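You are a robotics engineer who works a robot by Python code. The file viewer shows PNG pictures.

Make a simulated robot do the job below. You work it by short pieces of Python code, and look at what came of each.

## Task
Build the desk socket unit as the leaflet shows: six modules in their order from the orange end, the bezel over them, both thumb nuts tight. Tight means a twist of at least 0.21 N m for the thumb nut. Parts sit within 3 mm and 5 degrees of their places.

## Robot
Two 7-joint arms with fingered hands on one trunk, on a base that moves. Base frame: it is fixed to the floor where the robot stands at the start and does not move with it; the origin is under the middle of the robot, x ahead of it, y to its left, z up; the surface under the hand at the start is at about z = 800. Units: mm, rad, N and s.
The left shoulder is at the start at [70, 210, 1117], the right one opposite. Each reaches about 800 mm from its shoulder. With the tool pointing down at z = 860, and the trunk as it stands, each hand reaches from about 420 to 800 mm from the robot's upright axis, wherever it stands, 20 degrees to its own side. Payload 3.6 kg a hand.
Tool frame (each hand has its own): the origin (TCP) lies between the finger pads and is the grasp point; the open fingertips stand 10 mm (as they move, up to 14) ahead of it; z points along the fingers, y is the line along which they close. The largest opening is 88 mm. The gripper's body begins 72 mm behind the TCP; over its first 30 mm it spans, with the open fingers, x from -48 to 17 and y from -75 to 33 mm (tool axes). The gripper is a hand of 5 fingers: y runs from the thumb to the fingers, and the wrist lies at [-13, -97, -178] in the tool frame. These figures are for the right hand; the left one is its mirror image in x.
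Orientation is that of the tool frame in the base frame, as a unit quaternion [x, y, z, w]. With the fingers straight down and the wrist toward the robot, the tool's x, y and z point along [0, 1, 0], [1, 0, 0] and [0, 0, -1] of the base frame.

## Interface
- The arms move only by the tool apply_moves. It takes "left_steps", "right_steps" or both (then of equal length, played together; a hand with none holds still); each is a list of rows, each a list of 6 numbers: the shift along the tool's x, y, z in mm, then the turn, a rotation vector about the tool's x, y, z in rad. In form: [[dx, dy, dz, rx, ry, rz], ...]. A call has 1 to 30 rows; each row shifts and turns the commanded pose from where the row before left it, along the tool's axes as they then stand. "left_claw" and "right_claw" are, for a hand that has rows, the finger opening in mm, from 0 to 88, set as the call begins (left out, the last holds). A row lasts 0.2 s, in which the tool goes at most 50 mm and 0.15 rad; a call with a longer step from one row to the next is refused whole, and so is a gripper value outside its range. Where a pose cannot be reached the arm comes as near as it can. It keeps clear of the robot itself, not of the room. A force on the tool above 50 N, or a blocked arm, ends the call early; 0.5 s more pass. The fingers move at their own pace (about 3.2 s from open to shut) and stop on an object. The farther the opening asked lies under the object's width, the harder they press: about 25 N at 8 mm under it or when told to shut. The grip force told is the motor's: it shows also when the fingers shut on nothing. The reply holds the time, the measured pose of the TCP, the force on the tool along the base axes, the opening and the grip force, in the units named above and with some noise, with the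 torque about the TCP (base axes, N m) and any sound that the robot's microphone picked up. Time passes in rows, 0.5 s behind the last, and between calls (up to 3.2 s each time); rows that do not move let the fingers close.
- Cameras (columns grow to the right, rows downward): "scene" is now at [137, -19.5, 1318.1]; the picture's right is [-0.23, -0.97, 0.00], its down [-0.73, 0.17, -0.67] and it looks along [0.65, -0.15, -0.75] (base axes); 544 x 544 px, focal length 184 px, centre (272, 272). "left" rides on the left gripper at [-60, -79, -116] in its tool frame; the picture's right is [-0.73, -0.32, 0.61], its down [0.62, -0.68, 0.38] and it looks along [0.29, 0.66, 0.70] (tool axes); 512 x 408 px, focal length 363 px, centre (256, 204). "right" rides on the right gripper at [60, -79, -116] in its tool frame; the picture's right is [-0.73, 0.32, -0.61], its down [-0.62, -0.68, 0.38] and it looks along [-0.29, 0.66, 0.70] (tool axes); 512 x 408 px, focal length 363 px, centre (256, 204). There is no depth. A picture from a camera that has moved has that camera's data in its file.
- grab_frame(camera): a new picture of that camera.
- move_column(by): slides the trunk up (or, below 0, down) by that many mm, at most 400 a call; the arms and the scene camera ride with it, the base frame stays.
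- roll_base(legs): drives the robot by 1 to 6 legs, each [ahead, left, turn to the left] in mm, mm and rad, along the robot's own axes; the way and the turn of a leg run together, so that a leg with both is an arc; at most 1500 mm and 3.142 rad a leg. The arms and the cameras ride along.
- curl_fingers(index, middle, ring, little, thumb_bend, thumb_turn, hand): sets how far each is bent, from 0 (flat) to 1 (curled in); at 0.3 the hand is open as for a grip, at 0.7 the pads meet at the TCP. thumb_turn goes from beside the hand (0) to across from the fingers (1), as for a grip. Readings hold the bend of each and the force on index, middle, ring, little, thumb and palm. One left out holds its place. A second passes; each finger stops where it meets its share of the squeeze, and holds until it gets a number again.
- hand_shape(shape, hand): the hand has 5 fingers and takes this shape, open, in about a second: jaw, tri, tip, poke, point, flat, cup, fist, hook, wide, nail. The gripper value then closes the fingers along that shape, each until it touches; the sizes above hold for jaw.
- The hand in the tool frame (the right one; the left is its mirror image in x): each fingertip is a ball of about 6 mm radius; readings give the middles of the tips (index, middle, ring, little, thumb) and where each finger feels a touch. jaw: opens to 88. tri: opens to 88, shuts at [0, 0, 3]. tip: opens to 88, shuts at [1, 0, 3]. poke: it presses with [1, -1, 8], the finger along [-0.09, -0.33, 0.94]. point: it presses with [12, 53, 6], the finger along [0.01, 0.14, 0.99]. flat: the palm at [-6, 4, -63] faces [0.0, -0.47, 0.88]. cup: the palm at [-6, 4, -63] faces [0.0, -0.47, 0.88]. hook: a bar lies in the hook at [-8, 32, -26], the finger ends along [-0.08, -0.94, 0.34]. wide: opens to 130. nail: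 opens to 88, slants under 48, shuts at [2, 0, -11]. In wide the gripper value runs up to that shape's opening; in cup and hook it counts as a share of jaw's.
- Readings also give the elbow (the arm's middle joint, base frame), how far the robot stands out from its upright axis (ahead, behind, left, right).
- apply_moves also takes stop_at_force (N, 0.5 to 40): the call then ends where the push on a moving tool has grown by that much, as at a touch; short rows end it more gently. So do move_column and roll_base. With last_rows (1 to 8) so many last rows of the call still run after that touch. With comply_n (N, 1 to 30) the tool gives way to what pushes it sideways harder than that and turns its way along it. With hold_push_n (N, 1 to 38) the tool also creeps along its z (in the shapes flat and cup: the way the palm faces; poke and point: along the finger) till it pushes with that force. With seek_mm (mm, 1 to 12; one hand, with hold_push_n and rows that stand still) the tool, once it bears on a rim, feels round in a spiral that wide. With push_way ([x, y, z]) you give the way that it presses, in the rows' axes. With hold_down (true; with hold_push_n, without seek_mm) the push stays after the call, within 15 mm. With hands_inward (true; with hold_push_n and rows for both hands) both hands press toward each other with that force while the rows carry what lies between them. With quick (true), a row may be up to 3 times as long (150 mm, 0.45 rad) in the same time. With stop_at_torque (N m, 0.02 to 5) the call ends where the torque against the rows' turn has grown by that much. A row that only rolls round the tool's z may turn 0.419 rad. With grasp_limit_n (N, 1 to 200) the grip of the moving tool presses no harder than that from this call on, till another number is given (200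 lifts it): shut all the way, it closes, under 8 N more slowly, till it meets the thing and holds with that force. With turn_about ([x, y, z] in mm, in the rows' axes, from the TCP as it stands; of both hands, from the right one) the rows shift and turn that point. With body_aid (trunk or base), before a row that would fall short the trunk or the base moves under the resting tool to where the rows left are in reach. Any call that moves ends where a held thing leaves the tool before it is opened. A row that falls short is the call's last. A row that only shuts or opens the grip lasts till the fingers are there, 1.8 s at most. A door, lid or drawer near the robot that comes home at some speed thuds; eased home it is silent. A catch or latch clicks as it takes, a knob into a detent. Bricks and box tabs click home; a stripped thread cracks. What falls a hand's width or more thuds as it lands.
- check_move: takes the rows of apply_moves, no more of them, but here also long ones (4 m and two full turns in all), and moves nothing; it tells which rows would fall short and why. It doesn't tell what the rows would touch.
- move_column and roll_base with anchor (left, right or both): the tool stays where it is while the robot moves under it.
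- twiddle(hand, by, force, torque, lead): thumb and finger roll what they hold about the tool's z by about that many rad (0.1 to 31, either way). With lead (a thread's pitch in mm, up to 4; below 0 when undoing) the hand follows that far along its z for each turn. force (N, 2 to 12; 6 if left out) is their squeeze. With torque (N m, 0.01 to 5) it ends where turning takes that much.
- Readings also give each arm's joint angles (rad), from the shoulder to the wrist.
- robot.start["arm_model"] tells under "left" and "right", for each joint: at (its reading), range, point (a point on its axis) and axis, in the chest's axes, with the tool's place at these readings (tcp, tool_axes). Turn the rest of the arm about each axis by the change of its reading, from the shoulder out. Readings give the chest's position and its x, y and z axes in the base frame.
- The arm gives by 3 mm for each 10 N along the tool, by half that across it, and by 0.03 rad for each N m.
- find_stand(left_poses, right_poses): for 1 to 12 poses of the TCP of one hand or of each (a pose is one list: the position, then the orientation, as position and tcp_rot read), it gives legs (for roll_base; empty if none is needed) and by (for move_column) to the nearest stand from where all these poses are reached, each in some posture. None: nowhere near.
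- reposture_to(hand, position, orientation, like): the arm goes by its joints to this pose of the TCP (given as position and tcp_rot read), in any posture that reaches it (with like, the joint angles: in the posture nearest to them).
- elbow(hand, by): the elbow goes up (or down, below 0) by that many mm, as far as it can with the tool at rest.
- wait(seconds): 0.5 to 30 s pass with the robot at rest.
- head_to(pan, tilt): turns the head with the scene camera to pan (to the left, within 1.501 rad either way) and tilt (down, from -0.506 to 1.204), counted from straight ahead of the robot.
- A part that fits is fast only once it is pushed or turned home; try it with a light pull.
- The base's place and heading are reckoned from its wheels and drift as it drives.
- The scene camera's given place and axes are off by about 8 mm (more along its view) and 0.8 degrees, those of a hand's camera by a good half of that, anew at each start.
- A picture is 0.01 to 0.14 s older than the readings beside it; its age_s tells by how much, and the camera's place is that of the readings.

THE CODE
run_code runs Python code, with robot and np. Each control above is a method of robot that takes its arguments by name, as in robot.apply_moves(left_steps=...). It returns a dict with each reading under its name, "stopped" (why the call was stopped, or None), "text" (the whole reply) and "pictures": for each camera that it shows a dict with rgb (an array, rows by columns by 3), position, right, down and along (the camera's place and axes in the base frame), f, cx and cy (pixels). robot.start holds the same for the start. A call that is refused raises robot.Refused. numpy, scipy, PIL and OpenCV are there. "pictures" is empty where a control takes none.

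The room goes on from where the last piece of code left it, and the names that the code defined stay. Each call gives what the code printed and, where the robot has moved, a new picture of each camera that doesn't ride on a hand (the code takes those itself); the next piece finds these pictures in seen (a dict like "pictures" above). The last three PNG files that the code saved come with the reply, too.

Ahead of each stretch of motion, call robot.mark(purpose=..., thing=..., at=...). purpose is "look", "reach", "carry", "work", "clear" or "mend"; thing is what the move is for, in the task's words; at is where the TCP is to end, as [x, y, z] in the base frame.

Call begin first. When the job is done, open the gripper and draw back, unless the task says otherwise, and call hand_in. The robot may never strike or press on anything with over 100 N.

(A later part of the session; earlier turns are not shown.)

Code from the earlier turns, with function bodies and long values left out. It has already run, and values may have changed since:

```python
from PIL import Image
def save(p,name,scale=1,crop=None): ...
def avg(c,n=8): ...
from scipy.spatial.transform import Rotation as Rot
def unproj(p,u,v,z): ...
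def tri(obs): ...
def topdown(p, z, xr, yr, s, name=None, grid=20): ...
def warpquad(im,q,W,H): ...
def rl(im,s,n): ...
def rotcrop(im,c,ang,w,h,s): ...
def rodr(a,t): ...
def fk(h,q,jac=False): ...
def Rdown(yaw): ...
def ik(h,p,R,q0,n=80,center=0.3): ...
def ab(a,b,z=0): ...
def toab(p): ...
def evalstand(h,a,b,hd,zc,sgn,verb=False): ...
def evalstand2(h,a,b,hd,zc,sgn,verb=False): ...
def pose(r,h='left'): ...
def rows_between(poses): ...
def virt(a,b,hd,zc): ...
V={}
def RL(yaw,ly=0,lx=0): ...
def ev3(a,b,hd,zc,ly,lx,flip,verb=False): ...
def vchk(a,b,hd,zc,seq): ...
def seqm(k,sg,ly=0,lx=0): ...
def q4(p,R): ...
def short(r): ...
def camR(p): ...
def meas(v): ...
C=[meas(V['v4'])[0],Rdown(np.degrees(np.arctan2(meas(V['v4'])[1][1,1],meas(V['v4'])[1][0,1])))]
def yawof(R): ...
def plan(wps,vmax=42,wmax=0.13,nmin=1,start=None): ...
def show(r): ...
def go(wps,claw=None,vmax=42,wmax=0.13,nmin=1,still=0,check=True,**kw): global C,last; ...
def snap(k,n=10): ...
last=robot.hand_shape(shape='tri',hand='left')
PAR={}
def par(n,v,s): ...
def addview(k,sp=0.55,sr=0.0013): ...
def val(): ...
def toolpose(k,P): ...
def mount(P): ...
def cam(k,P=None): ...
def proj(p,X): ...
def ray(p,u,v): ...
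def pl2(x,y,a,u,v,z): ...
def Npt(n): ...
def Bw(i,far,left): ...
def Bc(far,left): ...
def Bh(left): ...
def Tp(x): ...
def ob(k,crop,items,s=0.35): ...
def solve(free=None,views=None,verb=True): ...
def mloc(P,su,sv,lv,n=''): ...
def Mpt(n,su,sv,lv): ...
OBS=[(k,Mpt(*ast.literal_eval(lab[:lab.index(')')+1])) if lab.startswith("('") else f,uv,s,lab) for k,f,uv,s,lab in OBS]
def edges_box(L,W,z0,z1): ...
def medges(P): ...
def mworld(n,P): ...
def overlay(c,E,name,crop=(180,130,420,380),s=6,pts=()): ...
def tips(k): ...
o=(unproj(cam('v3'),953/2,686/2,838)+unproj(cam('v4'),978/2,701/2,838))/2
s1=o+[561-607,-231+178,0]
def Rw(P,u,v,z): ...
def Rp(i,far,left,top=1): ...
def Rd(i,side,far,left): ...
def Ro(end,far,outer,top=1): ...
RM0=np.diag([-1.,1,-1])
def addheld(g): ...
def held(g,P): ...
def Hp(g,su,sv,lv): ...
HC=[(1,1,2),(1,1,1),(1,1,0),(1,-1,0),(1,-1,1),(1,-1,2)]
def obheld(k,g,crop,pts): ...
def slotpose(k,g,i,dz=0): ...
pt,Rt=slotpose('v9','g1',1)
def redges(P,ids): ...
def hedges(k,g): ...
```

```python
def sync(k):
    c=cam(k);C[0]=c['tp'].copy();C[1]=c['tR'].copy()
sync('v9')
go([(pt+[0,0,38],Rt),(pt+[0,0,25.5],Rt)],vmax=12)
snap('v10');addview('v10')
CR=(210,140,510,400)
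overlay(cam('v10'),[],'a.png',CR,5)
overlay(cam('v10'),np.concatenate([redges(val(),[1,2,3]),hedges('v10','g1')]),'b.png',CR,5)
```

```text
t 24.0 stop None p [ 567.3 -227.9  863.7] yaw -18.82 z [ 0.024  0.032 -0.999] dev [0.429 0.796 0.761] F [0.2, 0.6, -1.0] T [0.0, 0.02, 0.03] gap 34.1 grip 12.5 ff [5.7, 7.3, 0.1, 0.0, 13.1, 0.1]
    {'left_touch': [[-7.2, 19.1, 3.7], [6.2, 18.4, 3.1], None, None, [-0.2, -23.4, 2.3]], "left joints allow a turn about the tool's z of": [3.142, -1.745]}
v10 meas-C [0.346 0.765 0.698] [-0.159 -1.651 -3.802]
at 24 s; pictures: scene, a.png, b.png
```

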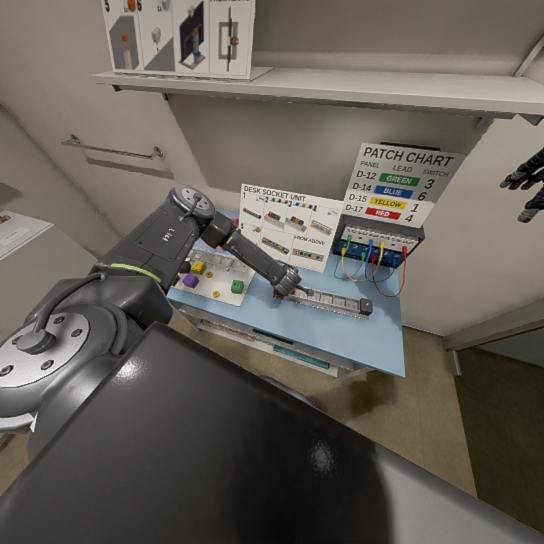

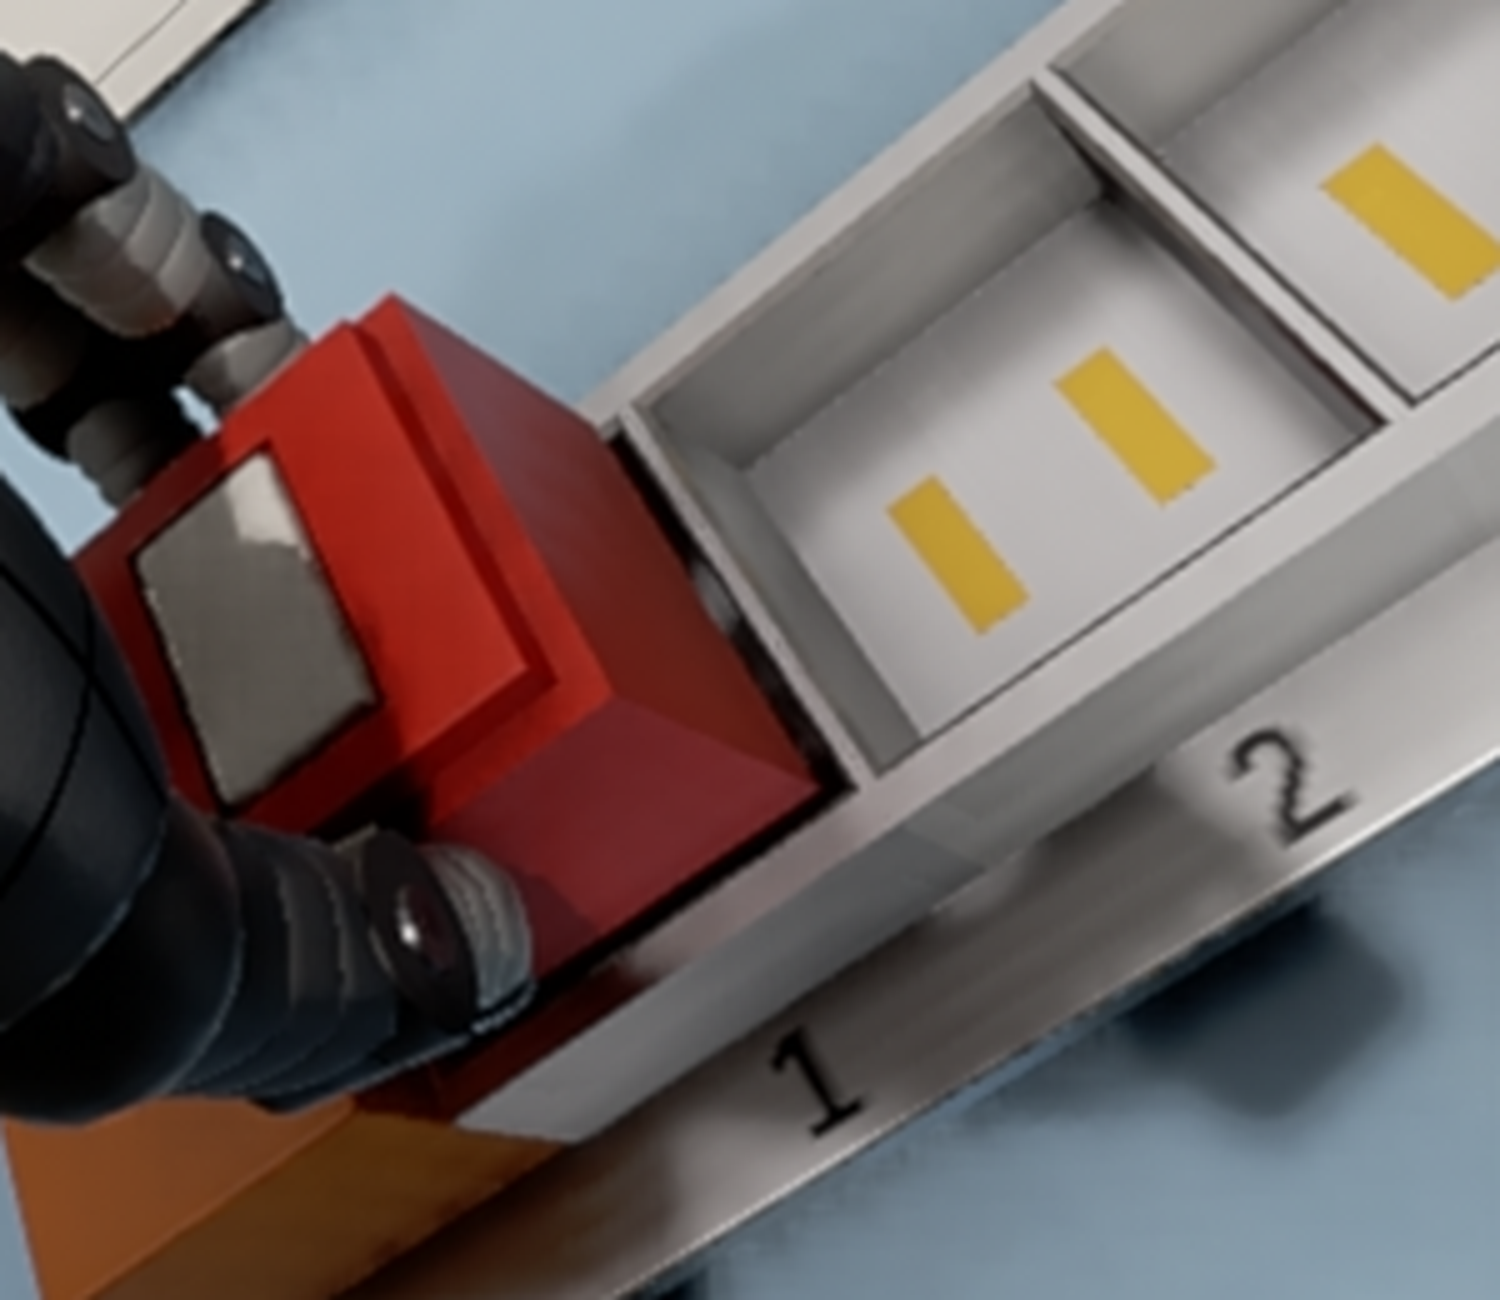

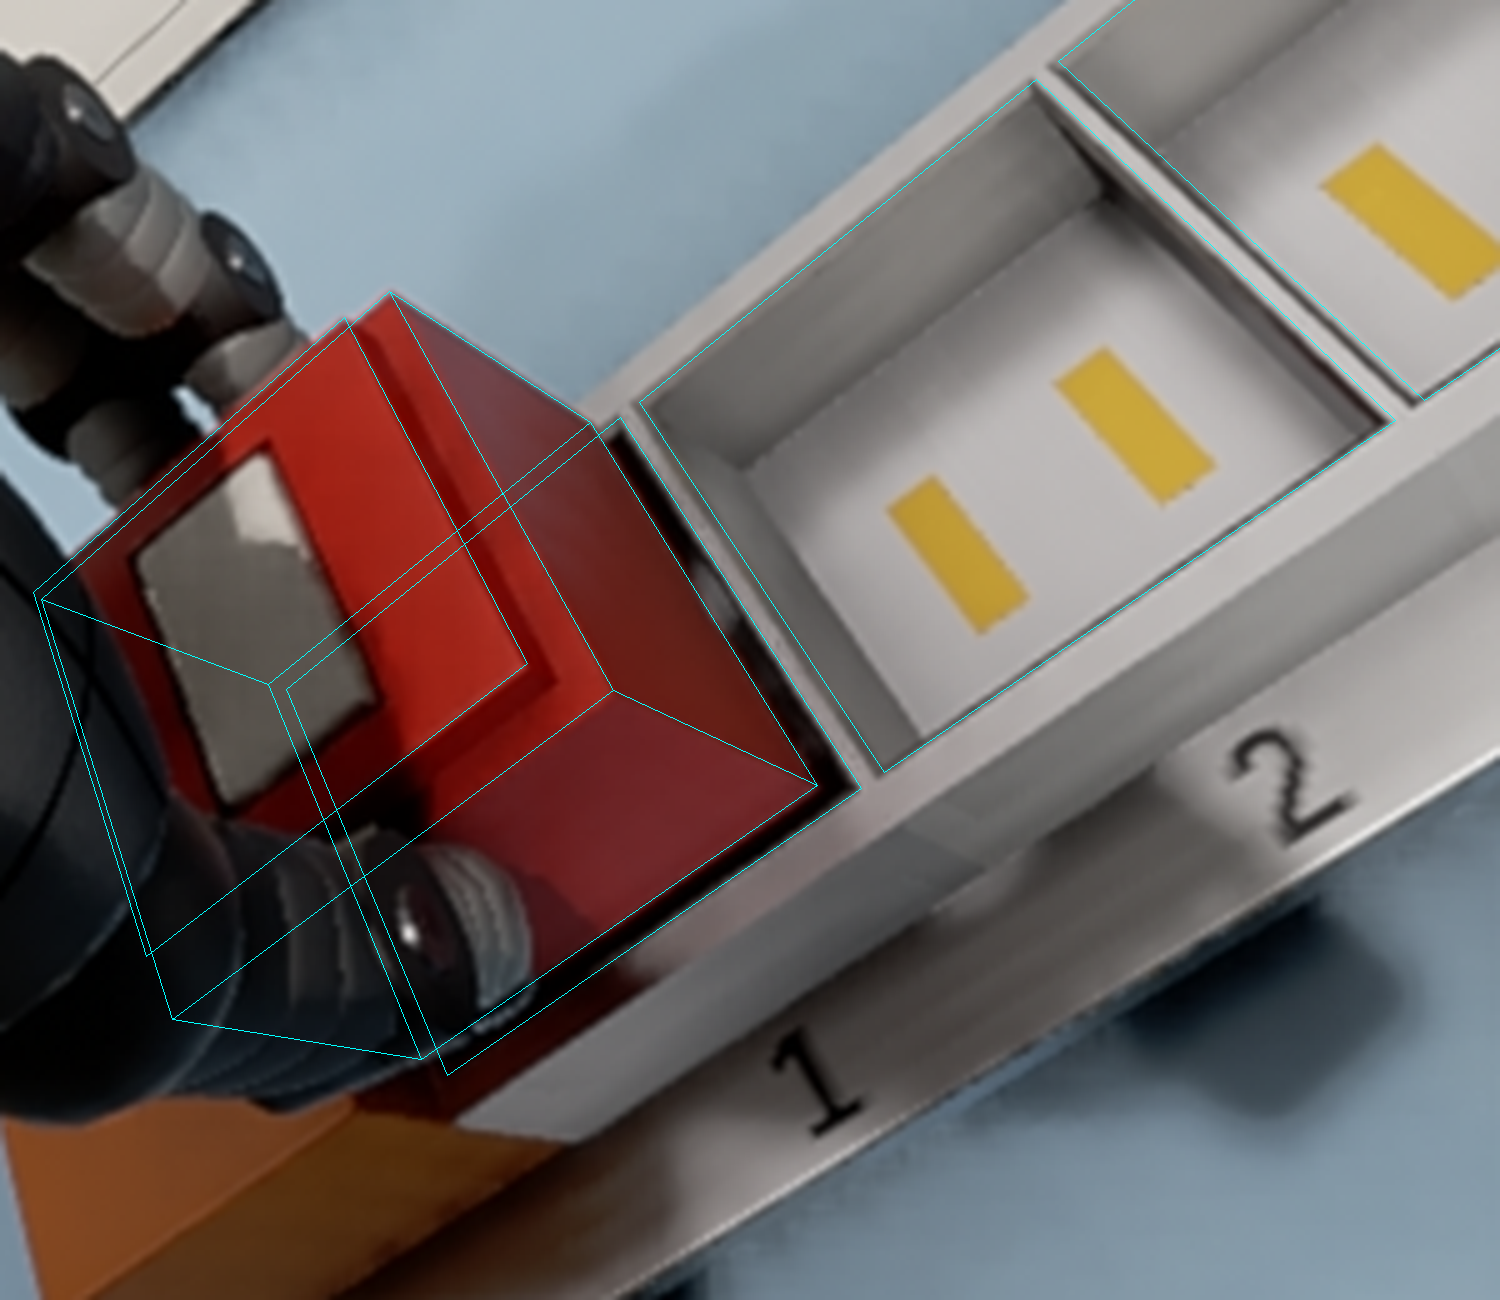

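```python
K=(210,140,5)
ob('v10',K,[(Rp(2,1,1),638,403),(Rp(2,1,-1),1029,81),(Rp(2,-1,1),878,777),(Rp(1,-1,-1),856,791),(Rp(1,1,-1),619,418),(Rp(3,1,1),1050,65),(Rp(2,-1,-1),1389,425),(Rp(3,-1,1),1414,408),
(Rd(2,1,1,1),886,509),(Rd(2,1,1,-1),934,475),(Rd(2,1,-1,-1),1030,600),(Rd(2,1,-1,1),981,636),(Rd(2,-1,1,1),1053,383),(Rd(2,-1,1,-1),1106,346),(Rd(2,-1,-1,-1),1218,466),(Rd(2,-1,-1,1),1164,506),(Rd(3,1,1,1),1319,186),(Rd(3,1,1,-1),1377,141),(Rd(3,1,-1,1),1452,301),(Ro(1,-1,0),356,1107),(Ro(1,-1,0,0),570,1142)])
obheld('v10','g1b',K,[(345,322),(391,293),(591,423),(817,789),(612,694),(526,667)])
def vp(*ks):return [f'{k}{a}{i}' for k in ks for a in'pr' for i in range(3)]
def gp(*gs):return [f'{g}{a}{i}' for g in gs for a in'tq' for i in range(3)]
RAILP='rx ry ra rf rw pl pw pv pa pb rb ow oe ol rfl'.split()
solve(RAILP+vp('v9','v10')+gp('g1','g1b'),['v3','v4','v9','v10'])
pt,Rt=slotpose('v10','g1b',1);sync('v10')
go([(pt+[0,0,24],Rt),(pt+[0,0,0],Rt)],vmax=4,stop_at_force=6)
snap('v11');addview('v11');overlay(cam('v11'),[],'a.png',CR,5)
```

```text
rms 1.12 outl [('v9', '(995, 797)', [-2.1, 0.8]), ('v9', '(1403, 510)', [-0.7, -1.8]), ('v10', '(356, 1107)', [-0.1, 1.0])]
rx=527.54±0.38 ry=-345.61±0.34 ra=-18.39±0.08 rf=805.35±0.41 rw=827.58±0.40 pl=46.95±0.08 pw=43.83±0.11 pv=10.09±0.04 pa=16.03±0.08 pb=5.79±0.07 rb=843.46±0.98 ow=26.44±0.28 oe=146.92±0.53 ol=185.89±0.53 rfl=807.89±1.21 g1t0=-1.80±0.15 g1t1=-0.98±0.30 g1t2=31.78±0.43 g1q0=0.0116±0.0034 g1q1=-0.0369±0.0039 g1q2=-0.0048±0.0033 g1bt0=-1.63±0.15 g1bt1=-0.92±0.29 g1bt2=32.03±0.43 g1bq0=0.0115±0.0032 g1bq1=-0.0379±0.0039 g1bq2=-0.0001±0.0032
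held [-1.629 -0.917 32.033] [ 0.658 -2.17  -0.007] target [ 567.009 -228.659  837.425] yaw -18.413483483061384 [ 0.023  0.032 -0.999] now [ 566.783 -228.098  863.691] -18.842808067936357 [ 0.024  0.031 -0.999]
t 26.7 stop stopped in row 9 (left hand): the force on the tool changed by as much as was asked; the commanded pose now lies on the row's line, as far along as the tool got p [ 566.8 -228.7  839.9] yaw -18.24 z [ 0.021  0.032 -0.999] dev [-0.209 -0.041  2.475] F [-0.4, 2.1, 1.3] T [0.01, 0.05, 0.04] gap 34.5 grip 14.1 ff [6.5, 7.4, 0.0, 0.0, 14.1, 0.0]
    {'left_touch': [[-8.7, 19.1, 3.8], [6.8, 18.8, 3.1], None, None, [-0.2, -23.1, 3.1]], "left joints allow a turn about the tool's z of": [3.142, -1.92], 'stopped in row 9 (left hand)': "the force on the tool changed by as much as was asked; the commanded pose now lies on the row's line, as far along as the tool got"}
v11 meas-C [-0.312 -0.156  2.958] [0.78  0.465 1.649]
at 27 s; pictures: scene, a.png
```

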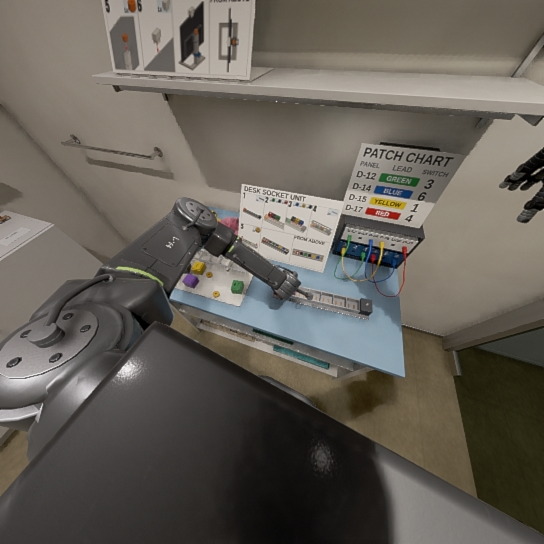

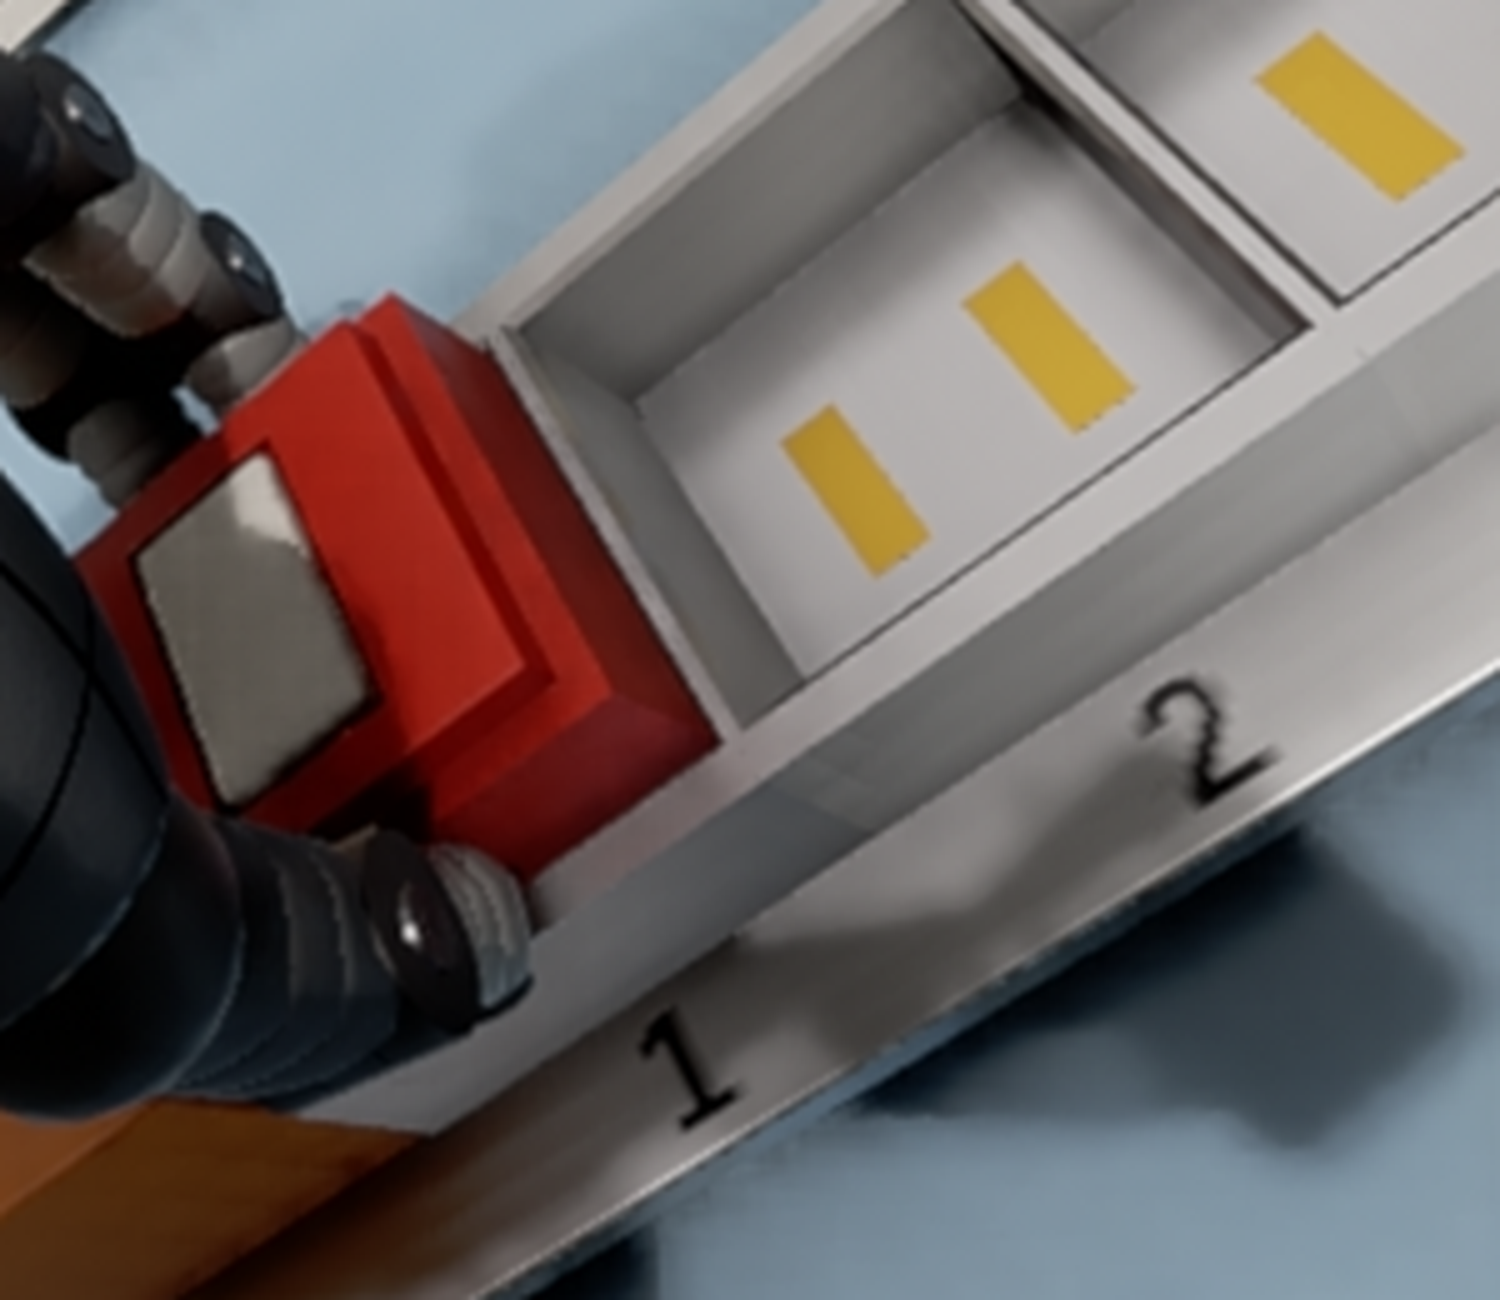

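```python
sync('v11')
robot.mark(purpose='work',thing='red module',at=[float(x) for x in pt])
def raw(rows,**kw):
    global last
    last=robot.apply_moves(left_steps=[[float(x) for x in r] for r in rows],**kw);show(last);return last
Z=[0.]*6
raw([Z]*5,hold_push_n=16,left_claw=0)
snap('v12');addview('v12');overlay(cam('v12'),[],'a.png',CR,5)
```

```text
t 28.2 stop None p [ 566.6 -229.1  839.5] yaw -18.41 z [ 0.025  0.023 -0.999] dev [-0.097 -0.285 -0.883] F [-1.7, 2.9, 14.6] T [-0.08, -0.05, -0.02] gap 31.0 grip 24.9 ff [18.5, 12.8, 0.0, 0.0, 26.9, 0.0]
    {'left_mean force': [-0.83, 2.43, 15.29], 'left_touch': [[-8.0, 22.1, 7.2], [7.0, 19.3, 2.1], None, None, [0.0, -22.6, 3.0]], 'right_mean force': [0.19, -0.19, -0.1], "left joints allow a turn about the tool's z of": [2.967, -1.92]}
v12 meas-C [ 0.189 -0.667 -0.68 ] [-8.608 -4.595 -1.657]
at 28 s; pictures: scene, a.png
```

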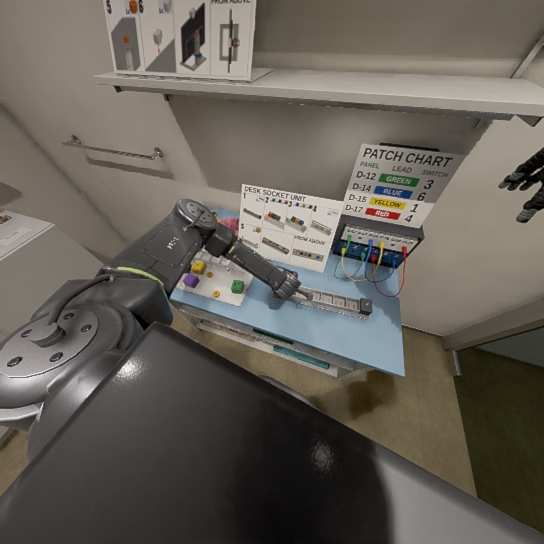

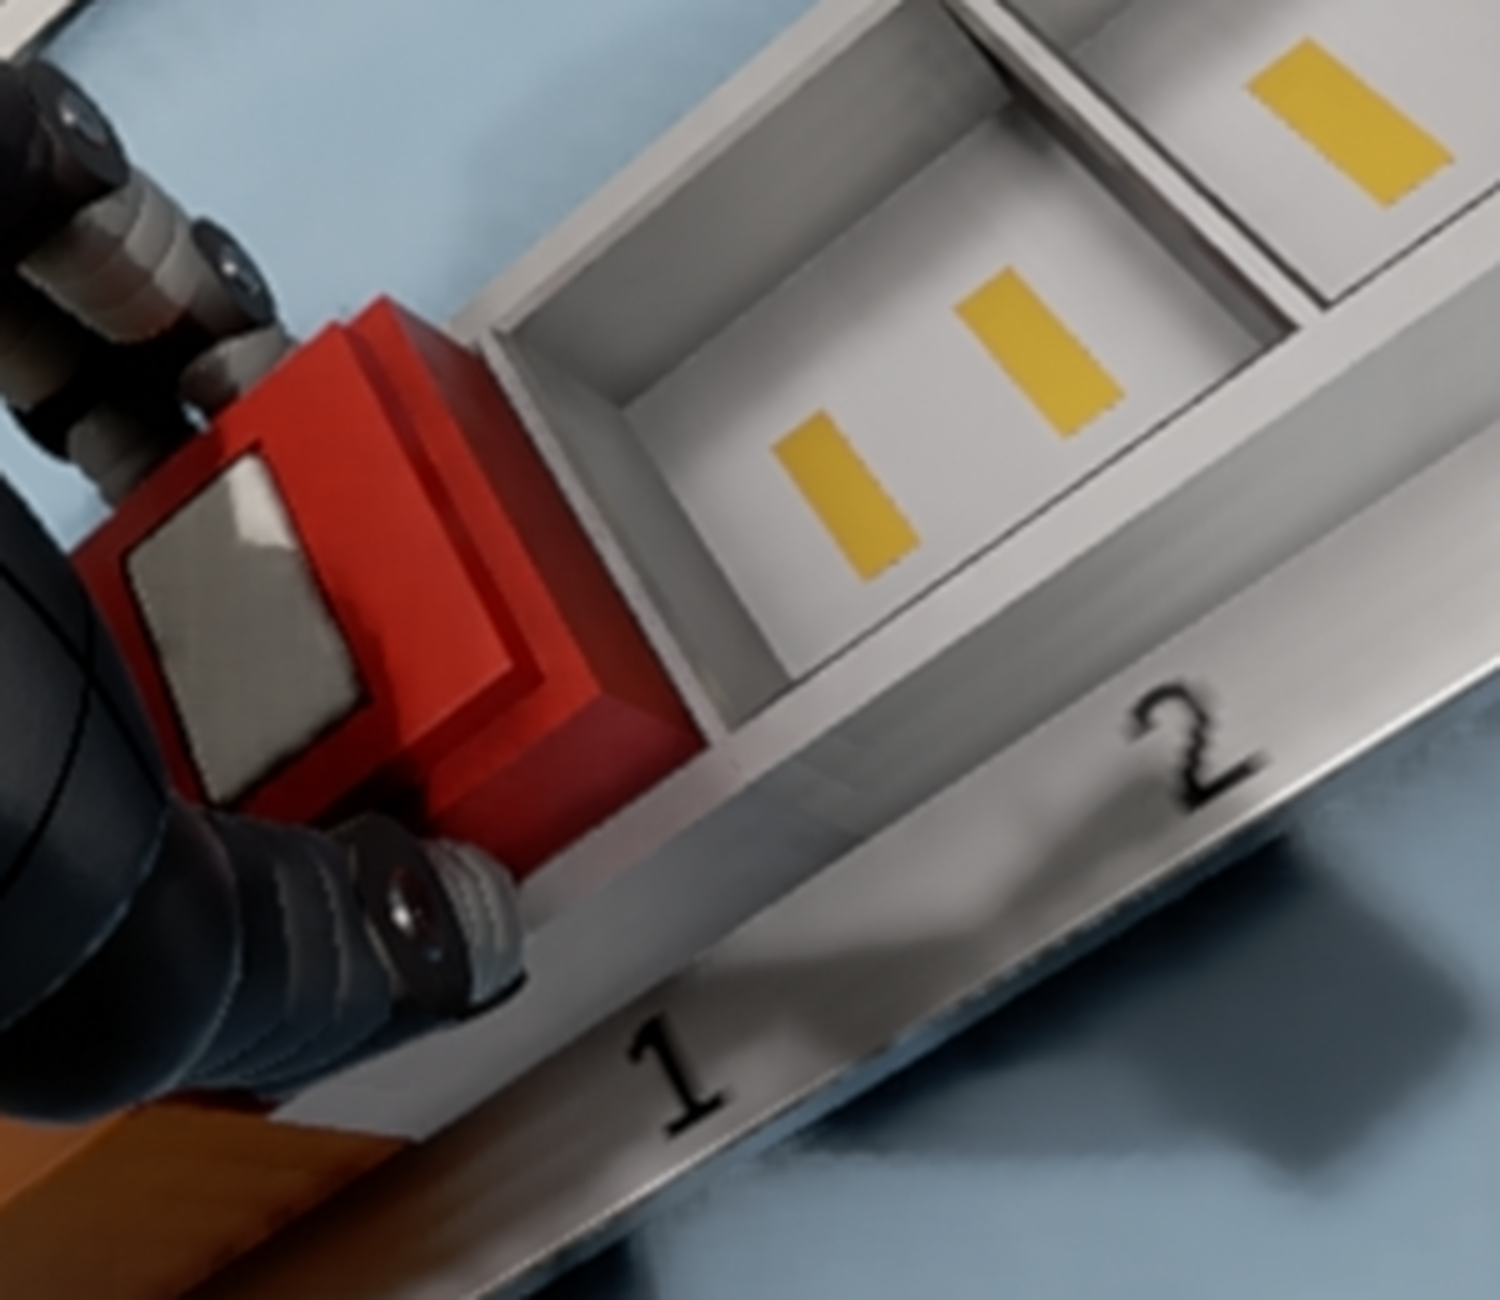

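```python
par('fl',46,3);par('fw',43,3);par('ff',806,5);par('ow2',26,3)
def Rf(i,far,left):return lambda P,c:Rw(P,far*P['fw']/2,(3.5-i)*P['pitch']+left*P['fl']/2,P['ff'])
OBS=[o for o in OBS if not(o[0]=='v9' and o[4] in('(995, 797)','(1403, 510)'))]
ob('v9',(200,120,6),[(Rf(2,1,1),995,797),(Rf(2,1,-1),1403,510)],0.5)
ob('v10',K,[(Rf(2,1,1),742,472),(Rf(2,1,-1),1112,190)],0.5)
ob('v11',K,[(Rp(2,1,1),502,325),(Rp(2,-1,1),744,731),(Rp(1,-1,-1),722,743),(Rp(2,-1,-1),1315,325),(Rp(3,-1,1),1339,308),(Rf(2,1,1),634,401),(Rf(2,1,-1),1028,93),
(Rd(2,1,1,1),778,441),(Rd(2,1,1,-1),833,402),(Rd(2,1,-1,-1),933,539),(Rd(2,1,-1,1),877,579),(Rd(2,-1,1,1),961,302),(Rd(2,-1,1,-1),1019,259),(Rd(2,-1,-1,-1),1139,391),(Rd(2,-1,-1,1),1078,436),(Rd(3,1,1,1),1254,79),(Rd(3,1,1,-1),1318,31),(Rd(3,1,-1,1),1398,203),(Rd(3,1,-1,-1),1467,153),(Ro(1,-1,0,0),430,1137)])
ob('v12',K,[(Rp(2,1,1),492,329),(Rp(2,-1,1),732,734),(Rp(1,-1,-1),710,746),(Rp(2,-1,-1),1302,330),(Rp(3,-1,1),1326,312),(Rf(2,1,1),622,407),(Rf(2,1,-1),1016,98),
(Rd(2,1,1,1),769,447),(Rd(2,1,1,-1),823,407),(Rd(2,1,-1,-1),922,544),(Rd(2,1,-1,1),867,584),(Rd(2,-1,1,1),951,307),(Rd(2,-1,1,-1),1008,265),(Rd(2,-1,-1,-1),1127,397),(Rd(2,-1,-1,1),1067,440),(Rd(3,1,1,1),1243,86),(Rd(3,1,1,-1),1306,37),(Rd(3,1,-1,1),1386,209),(Rd(3,1,-1,-1),1455,159),(Ro(1,-1,0,0),418,1142)])
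for n,v in dict(i1x=566,i1y=-229,i1a=-108.4,i1z=807).items():par(n,v,5)
def Ip(n,su,sv,lv):
    def f(P,c):
        l=mloc(P,su,sv,lv);return pl2(P[n+'x'],P[n+'y'],P[n+'a'],l[0],l[1],P[n+'z']+l[2])
    return f
ob('v12',K,[(Ip('i1',1,1,2),335,321),(Ip('i1',1,1,1),384,293),(Ip('i1',1,-1,1),602,692),(Ip('i1',1,-1,2),514,665)])
ob('v11',K,[(Ip('i1',1,1,2),344,319),(Ip('i1',1,1,1),391,291),(Ip('i1',1,-1,1),611,692),(Ip('i1',1,-1,2),525,665)])
RAILP+=['fl','fw','ff']
solve()
```

```text
rms 1.05 outl [('v1', "('yellow', 1, 1, 2)(858, 178)", [1.7, -1.1]), ('v1', "('purple', 1, 1, 2)(986, 540)", [1.3, -0.5]), ('v0', "('red', 1, -1, 2)(1125, 194)", [-1.4, 0.5]), ('v0', "('purple', -1, -1, 2)(702, 732)", [0.4, -1.3]), ('v0', "('purple', 1, 1, 2)(516, 650)", [1.0, 0.1]), ('v0', '(985, 147)', [1.1, -0.9]), ('v5', '(745, 202)', [0.2, -1.1]), ('v6', "('red', -1, 1, 2)(450, 752)", [1.2, -0.9]), ('v6', "('red', 1, -1, 2)(1043, 850)", [-1.0, -0.7]), ('v6', "('purple', 1, 1, 1)(470, 881)", [-0.4, 1.2]), ('v10', '(356, 1107)', [-0.1, 1.4]), ('v11', '(634, 401)', [-0.2, 1.0])]
ct0=3.39±0.35 cr0=-0.0041±0.0011 ct1=0.80±0.97 cr1=0.0040±0.0010 ct2=-1.04±0.81 cr2=-0.0039±0.0042 fs=0.9969±0.0019 k1=-0.0007±0.0022 L=44.59±0.12 W=41.90±0.09 H=33.89±0.15 l=38.62±0.13 w=35.75±0.12 h=4.74±0.09 zt=804.28±0.94 zn=816.47±0.97 redx=638.93±0.40 redy=66.25±0.78 reda=-6.69±0.28 k1x=653.60±1.11 k1y=273.02±1.04 k1a=-20.69±0.34 greenx=595.77±0.41 greeny=-11.75±0.61 greena=-10.99±0.33 k2x=713.88±0.94 k2y=232.40±1.19 k2a=-1.52±0.37 yellowx=704.84±0.69 yellowy=165.96±1.09 yellowa=-15.32±0.31 bluex=728.73±1.30 bluey=322.58±1.34 bluea=21.58±0.40 purplex=637.32±0.78 purpley=187.86±0.89 purplea=-24.35±0.35 n1x=673.21±0.55 n1y=118.16±0.97 bx=760.03±0.56 by=120.78±1.27 ba=-20.52±0.25 bz=821.96±0.94 pitch=49.16±0.12 wl=39.45±0.17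 ww=37.13±0.16 bL=187.24±0.42 bW=28.94±0.23 bh=167.38±0.39 s0x=-4.82±1.66 s0y=-0.57±1.55 s0a=0.0101±0.0019 hred=4.69±0.19 rx=527.55±1.22 ry=-345.48±0.48 ra=-18.45±0.24 rf=805.87±0.90 rw=827.93±0.87 pl=47.14±0.13 pw=44.00±0.14 pv=10.08±0.03 pa=16.15±0.07 pb=5.83±0.05 rb=842.79±1.20 ow=26.32±0.35 oe=147.48±0.69 ol=185.75±0.79 rfl=806.75±1.31 sh=857.00±20.00 g1t0=-1.83±0.33 g1q0=0.0112±0.0038 g1t1=-1.03±0.75 g1q1=-0.0361±0.0042 g1t2=31.58±0.89 g1q2=-0.0049±0.0053 g1bt0=-1.66±0.33 g1bq0=0.0111±0.0037 g1bt1=-0.97±0.75 g1bq1=-0.0372±0.0041 g1bt2=31.83±0.89 g1bq2=-0.0003±0.0053 fl=46.25±0.30 fw=45.21±1.11 ff=803.86±1.19 ow2=26.00±3.00 i1x=566.63±0.85 i1y=-229.43±0.34 i1a=-108.33±0.29 i1z=808.05±0.92
at 28 s; pictures: none, as the robot has not moved
```

```python
robot.mark(purpose='clear',thing='red module',at=[567,-229,841])
raw([[0,0,-4.8,0,0,0],Z,Z],left_claw=54)
snap('v13');addview('v13');overlay(cam('v13'),[],'a.png',CR,5)
```

```text
t 29.4 stop None p [ 567.  -230.9  837.6] yaw -18.41 z [ 0.025  0.03  -0.999] dev [ 0.303 -2.085 -2.783] F [-0.3, -0.7, 0.3] T [0.0, 0.0, 0.01] gap 56.6 grip 0.0 ff [0.0, 0.0, 0.1, 0.0, 0.0, 0.0]
    {'left_mean force': [0.28, 0.35, 2.08], 'right_mean force': [-0.28, 0.02, -0.43], "left joints allow a turn about the tool's z of": [3.142, -1.92]}
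v13 meas-C [-0.172 -0.761 -2.465] [-2.16  -2.565 -1.845]
at 29 s; pictures: scene, a.png
```

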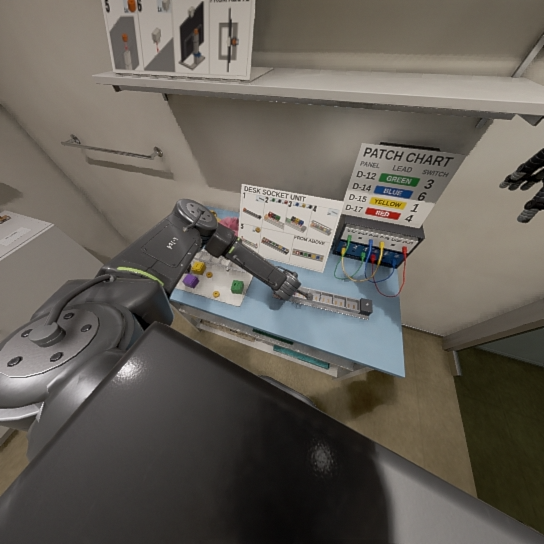

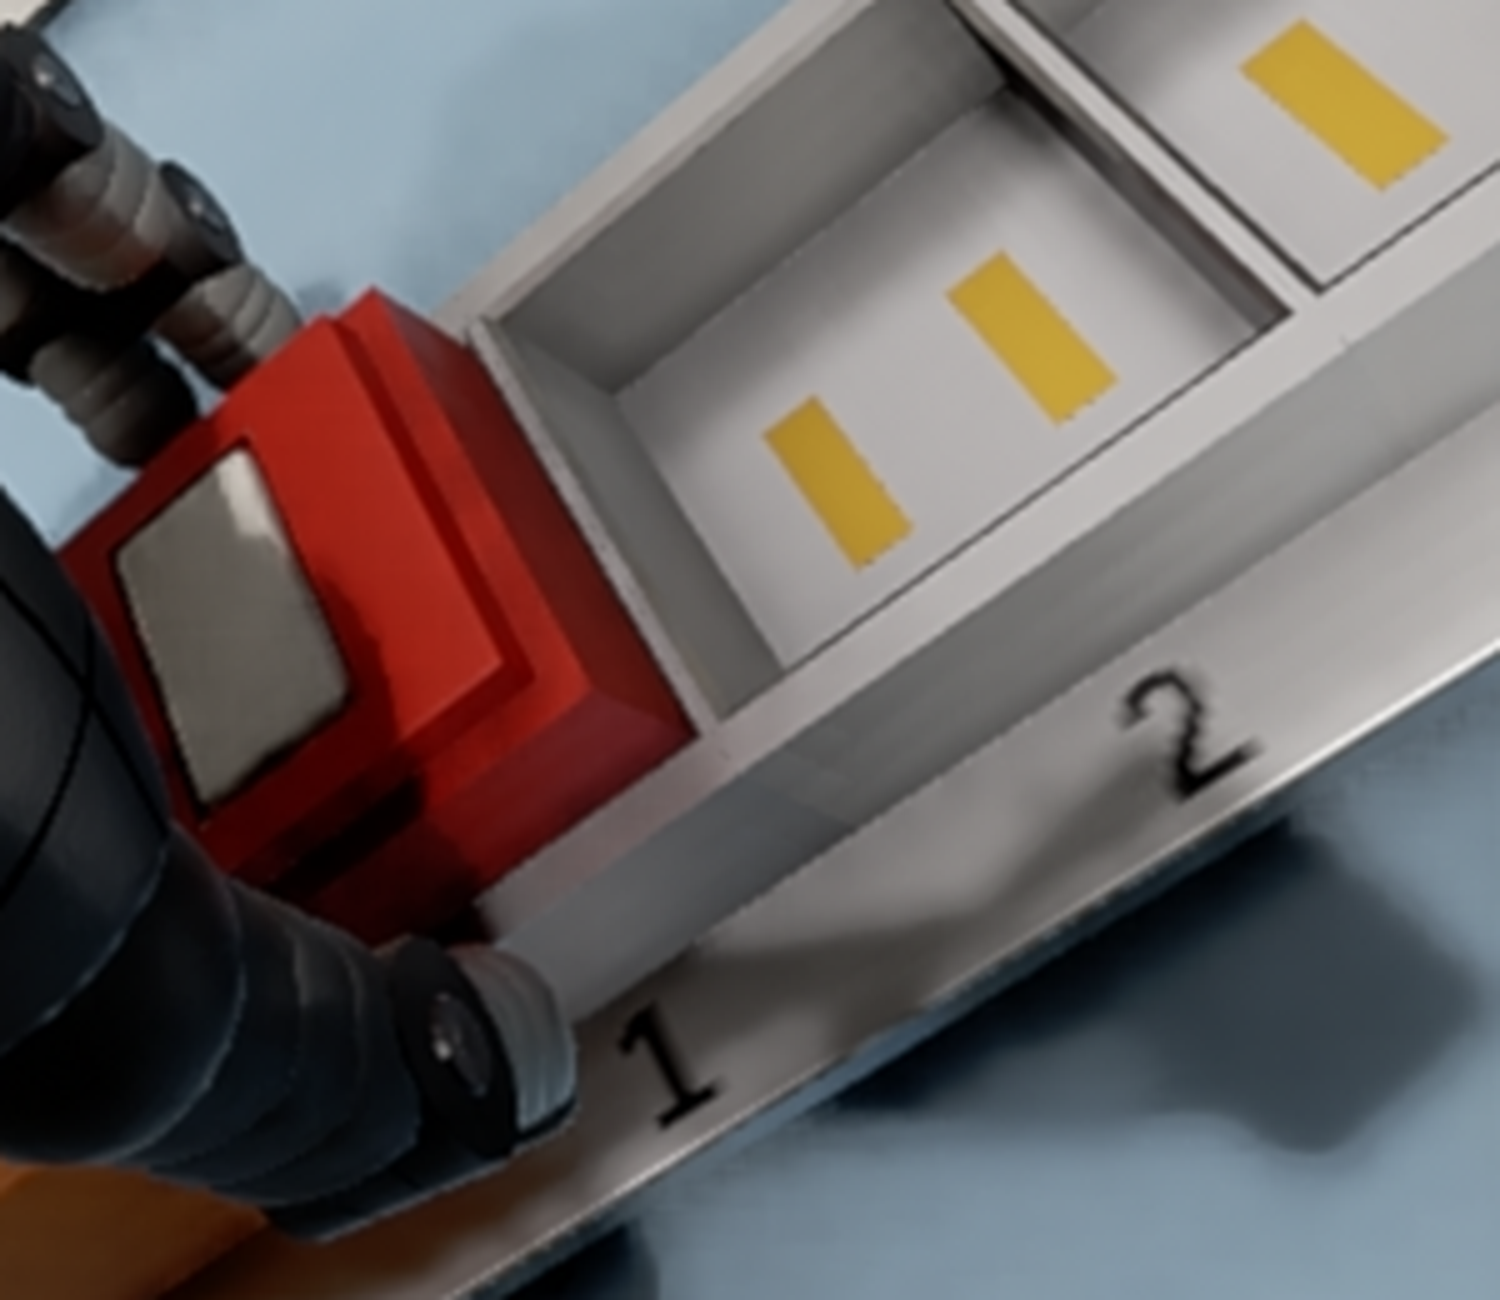

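```python
def obr(k,i,pts,s=0.35):
    # pts: left pad fl,fr,nr,nl, right pad fl,fr,nr,nl of bay i
    fs=[Rd(i,sd,f,l) for sd in(1,-1) for f,l in[(1,1),(1,-1),(-1,-1),(-1,1)]]
    ob(k,K,[(f,*p) for f,p in zip(fs,pts) if p],s)
obr('v13',2,[(761,435),(816,395),(915,529),(860,571),(945,293),(1002,249),(1119,381),(1059,426)])
ob('v13',K,[(Rp(2,1,1),483,315),(Rp(2,-1,1),721,722),(Rp(1,-1,-1),699,735),(Rp(2,-1,-1),1294,314),(Rp(3,-1,1),1319,296),(Rd(3,1,1,1),1238,68),(Rd(3,1,-1,-1),1450,139)])
for n,v in dict(j1x=566,j1y=-229,j1a=-108.4,j1z=807).items():par(n,v,5)
ob('v13',K,[(Ip('j1',1,1,2),324,315),(Ip('j1',1,1,1),373,286),(Ip('j1',1,-1,1),588,690),(Ip('j1',1,-1,2),501,663)])
solve(vp('v13')+['j1x','j1y','j1a','j1z'],['v13']);sync('v13');print(C[0])
P=val()
robot.mark(purpose='work',thing='red module',at=[566.5,-229,840])
go([(np.array([P['j1x'],P['j1y']+0.2,842.6]),Rdown(-18.45))],vmax=5,claw=48)
raw([Z]*2,left_claw=0)
raw([Z]*6,hold_push_n=26)
snap('v14');addview('v14');overlay(cam('v14'),[],'a.png',CR,5)
```

```text
rms 0.66 outl []
j1x=566.42±0.41 j1y=-229.08±0.12 j1a=-108.62±0.23 j1z=807.83±0.52
[ 566.517 -229.32   837.86 ]
t 30.6 stop None p [ 567.9 -229.3  842.4] yaw -18.39 z [ 0.001 -0.002 -1.   ] dev [ 1.483 -0.422 -0.2  ] F [1.3, -0.6, 0.0] T [0.01, 0.02, 0.01] gap 47.9 grip 0.0 ff [0.0, 0.1, 0.0, 0.1, 0.0, 0.0]
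    {"left joints allow a turn about the tool's z of": [3.142, -1.92]}
t 32.6 stop None p [ 567.5 -229.1  842.3] yaw -18.39 z [ 0.001 -0.002 -1.   ] dev [ 1.083 -0.222 -0.3  ] F [0.1, 1.4, -0.2] T [-0.02, 0.02, -0.02] gap 30.1 grip 25.3 ff [12.3, 12.1, 0.0, 0.0, 25.4, 0.0]
    {'left_mean force': [-0.41, 0.17, 0.11], 'left_touch': [[-6.3, 20.1, 3.7], [7.4, 20.8, 3.0], None, None, [-0.3, -22.0, 3.7]], 'right_mean force': [0.04, -0.15, -0.01], "left joints allow a turn about the tool's z of": [3.142, -1.92]}
t 34.0 stop None p [ 567.8 -229.4  838.9] yaw -18.39 z [ 0.003 -0.008 -1.   ] dev [ 1.383 -0.522 -3.7  ] F [-2.4, 2.3, 24.1] T [0.03, 0.08, 0.01] gap 30.9 grip 25.0 ff [12.3, 13.0, 0.1, 0.1, 27.7, 0.1]
    {'left_mean force': [-1.81, 2.18, 17.9], 'left_touch': [[-7.3, 17.8, 2.5], [7.9, 19.1, 1.6], None, None, [1.2, -23.2, 1.9]], 'right_mean force': [-0.09, -0.28, 0.0], "left joints allow a turn about the tool's z of": [2.967, -1.92]}
v14 meas-C [ 0.986 -0.455 -3.255] [-6.793 -5.361  0.923]
at 34 s; pictures: scene, a.png
```

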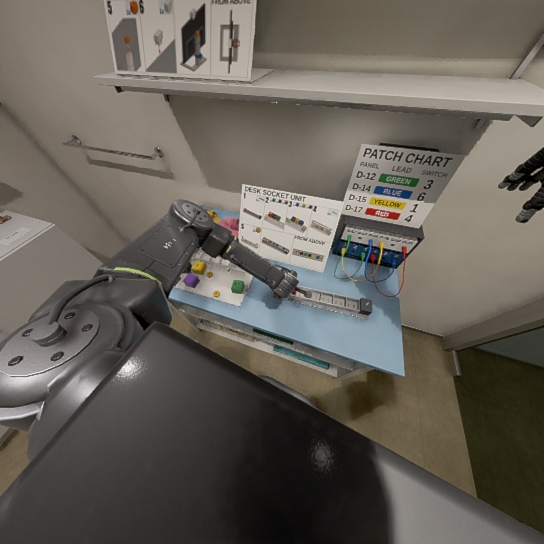

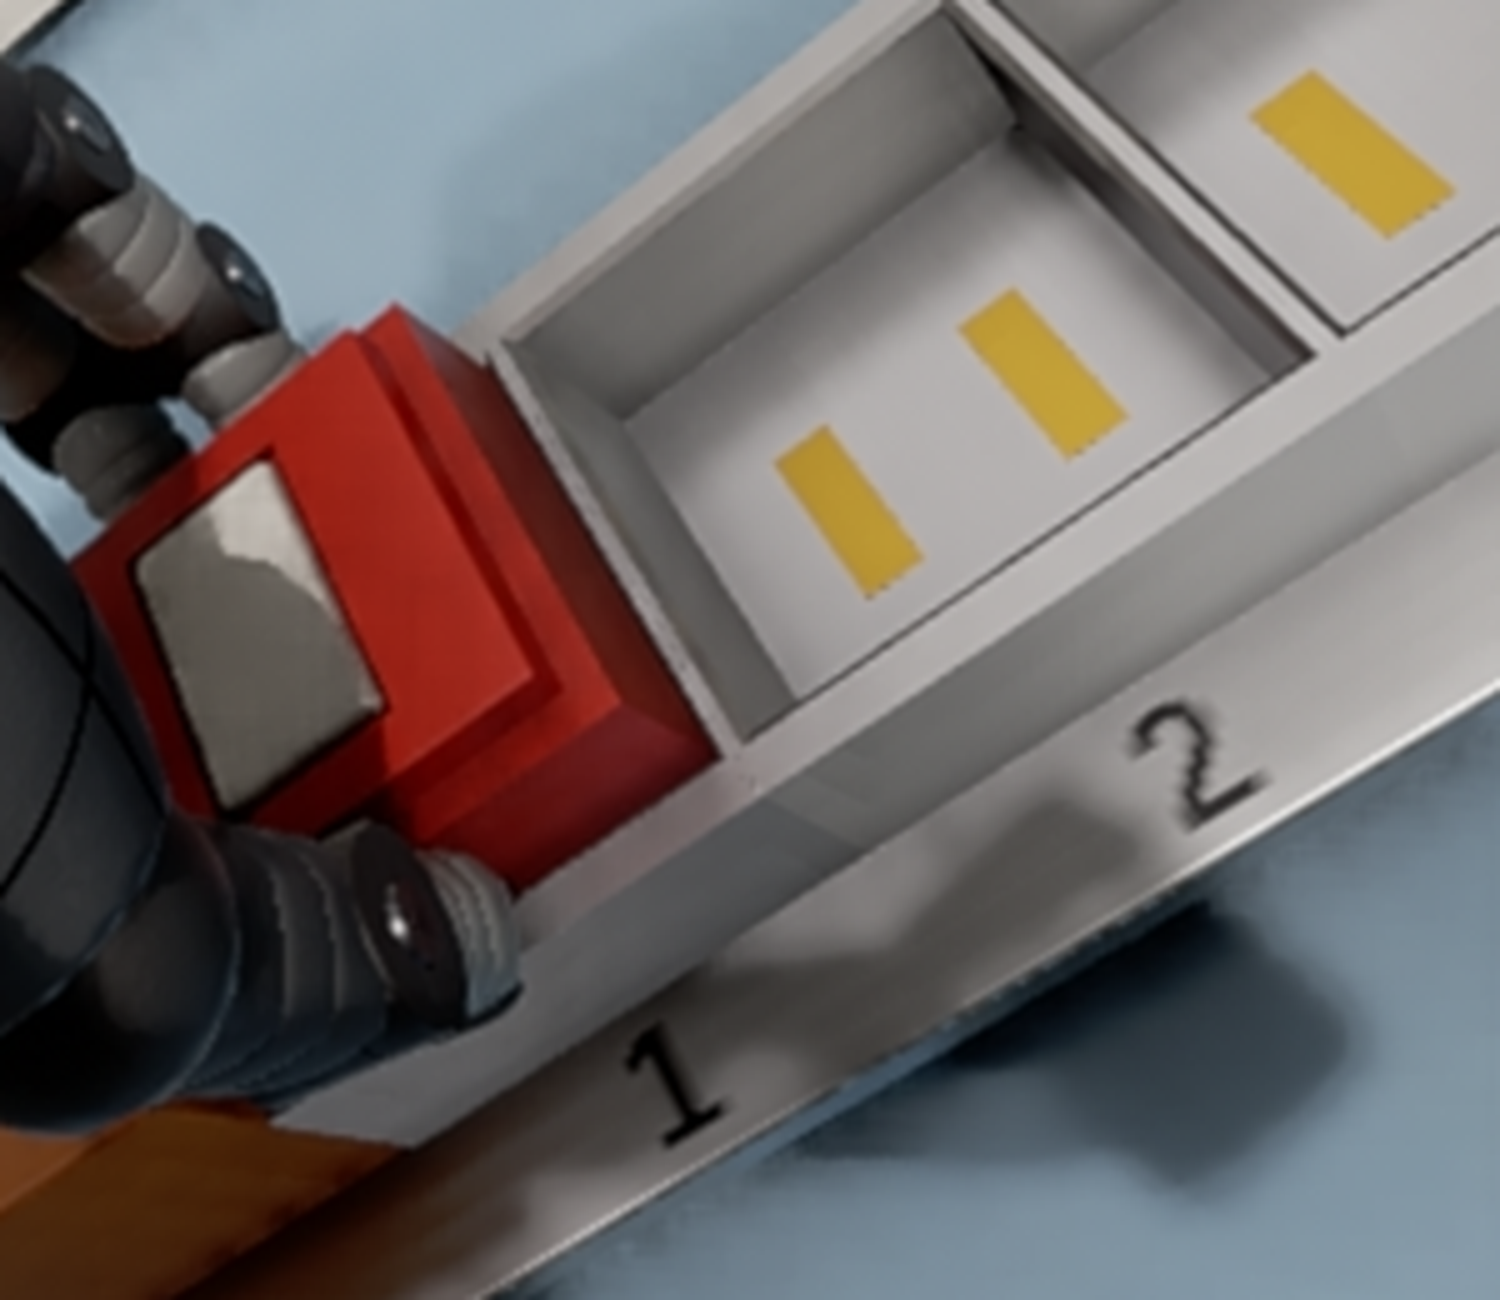

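```python
print(last['text'][:600]);print([k for k in last if k not in robot.start])
obr('v14',2,[(772,462),(826,424),(924,560),(869,600),(956,327),(1013,286),(1131,418),(1070,461)])
ob('v14',K,[(Rp(2,1,1),501,340),(Rp(2,-1,1),743,746),(Rp(1,-1,-1),720,757),(Rp(2,-1,-1),1317,356),(Rp(3,-1,1),1342,339),(Rd(3,1,1,1),1248,116),(Rd(3,1,-1,-1),1456,192)])
for n,v in dict(l1x=566,l1y=-229,l1a=-108.4,l1z=807).items():par(n,v,5)
ob('v14',K,[(Ip('l1',1,1,2),347,329),(Ip('l1',1,1,1),395,301),(Ip('l1',1,-1,1),619,703),(Ip('l1',1,-1,2),532,676)])
solve(vp('v14')+['l1x','l1y','l1a','l1z'],['v14']);sync('v14');print(C[0])
# warp v13 to v14 on the wall-top plane
a=topdown(cam('v13'),841.9,(535,600),(-270,-205),11,grid=10);b=topdown(cam('v14'),841.9,(535,600),(-270,-205),11,grid=10)
Image.fromarray(np.hstack([np.array(a),np.array(b)])).save('a.png')
```

```text
t: 34.0
left_position: [567.8, -229.4, 838.9]
left_tcp_rot: [0.811, 0.585, -0.001, 0.004]
left_wrist_force: [-2.4, 2.3, 24.1]
left_mean force: [-1.81, 2.18, 17.9]
left_wrist_torque: [0.03, 0.08, 0.01]
left_finger_gap: 30.9
left_grip_force: 25.0
left_shape: tri
left_bend: [0.56, 0.57, 1.0, 1.0, 0.55, 1.0]
left_finger forces: [12.3, 13.0, 0.1, 0.1, 27.7, 0.1]
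left_fingertips: [[-6.9, 20.8, 3.6], [7.4, 21.9, 1.7], [21.0, -5.0, -55.3], [30.5, -5.0, -58.4], [0.7, -27.5, 2.2]]
left_touch: [[-7.3, 17.8, 2.5], [7.9, 19.1, 1.6], -, -, [1.2, -23.2, 1.9]]
left_joint angles: [1.3, 0.572, -2.147, 1.756, 0.
['left_mean force', 'left_touch', 'right_mean force', "left joints allow a turn about the tool's z of"]
rms 0.66 outl []
l1x=566.42±0.40 l1y=-229.30±0.11 l1a=-108.13±0.23 l1z=808.33±0.55
[ 567.611 -229.56   839.814]
at 34 s; pictures: a.png
```

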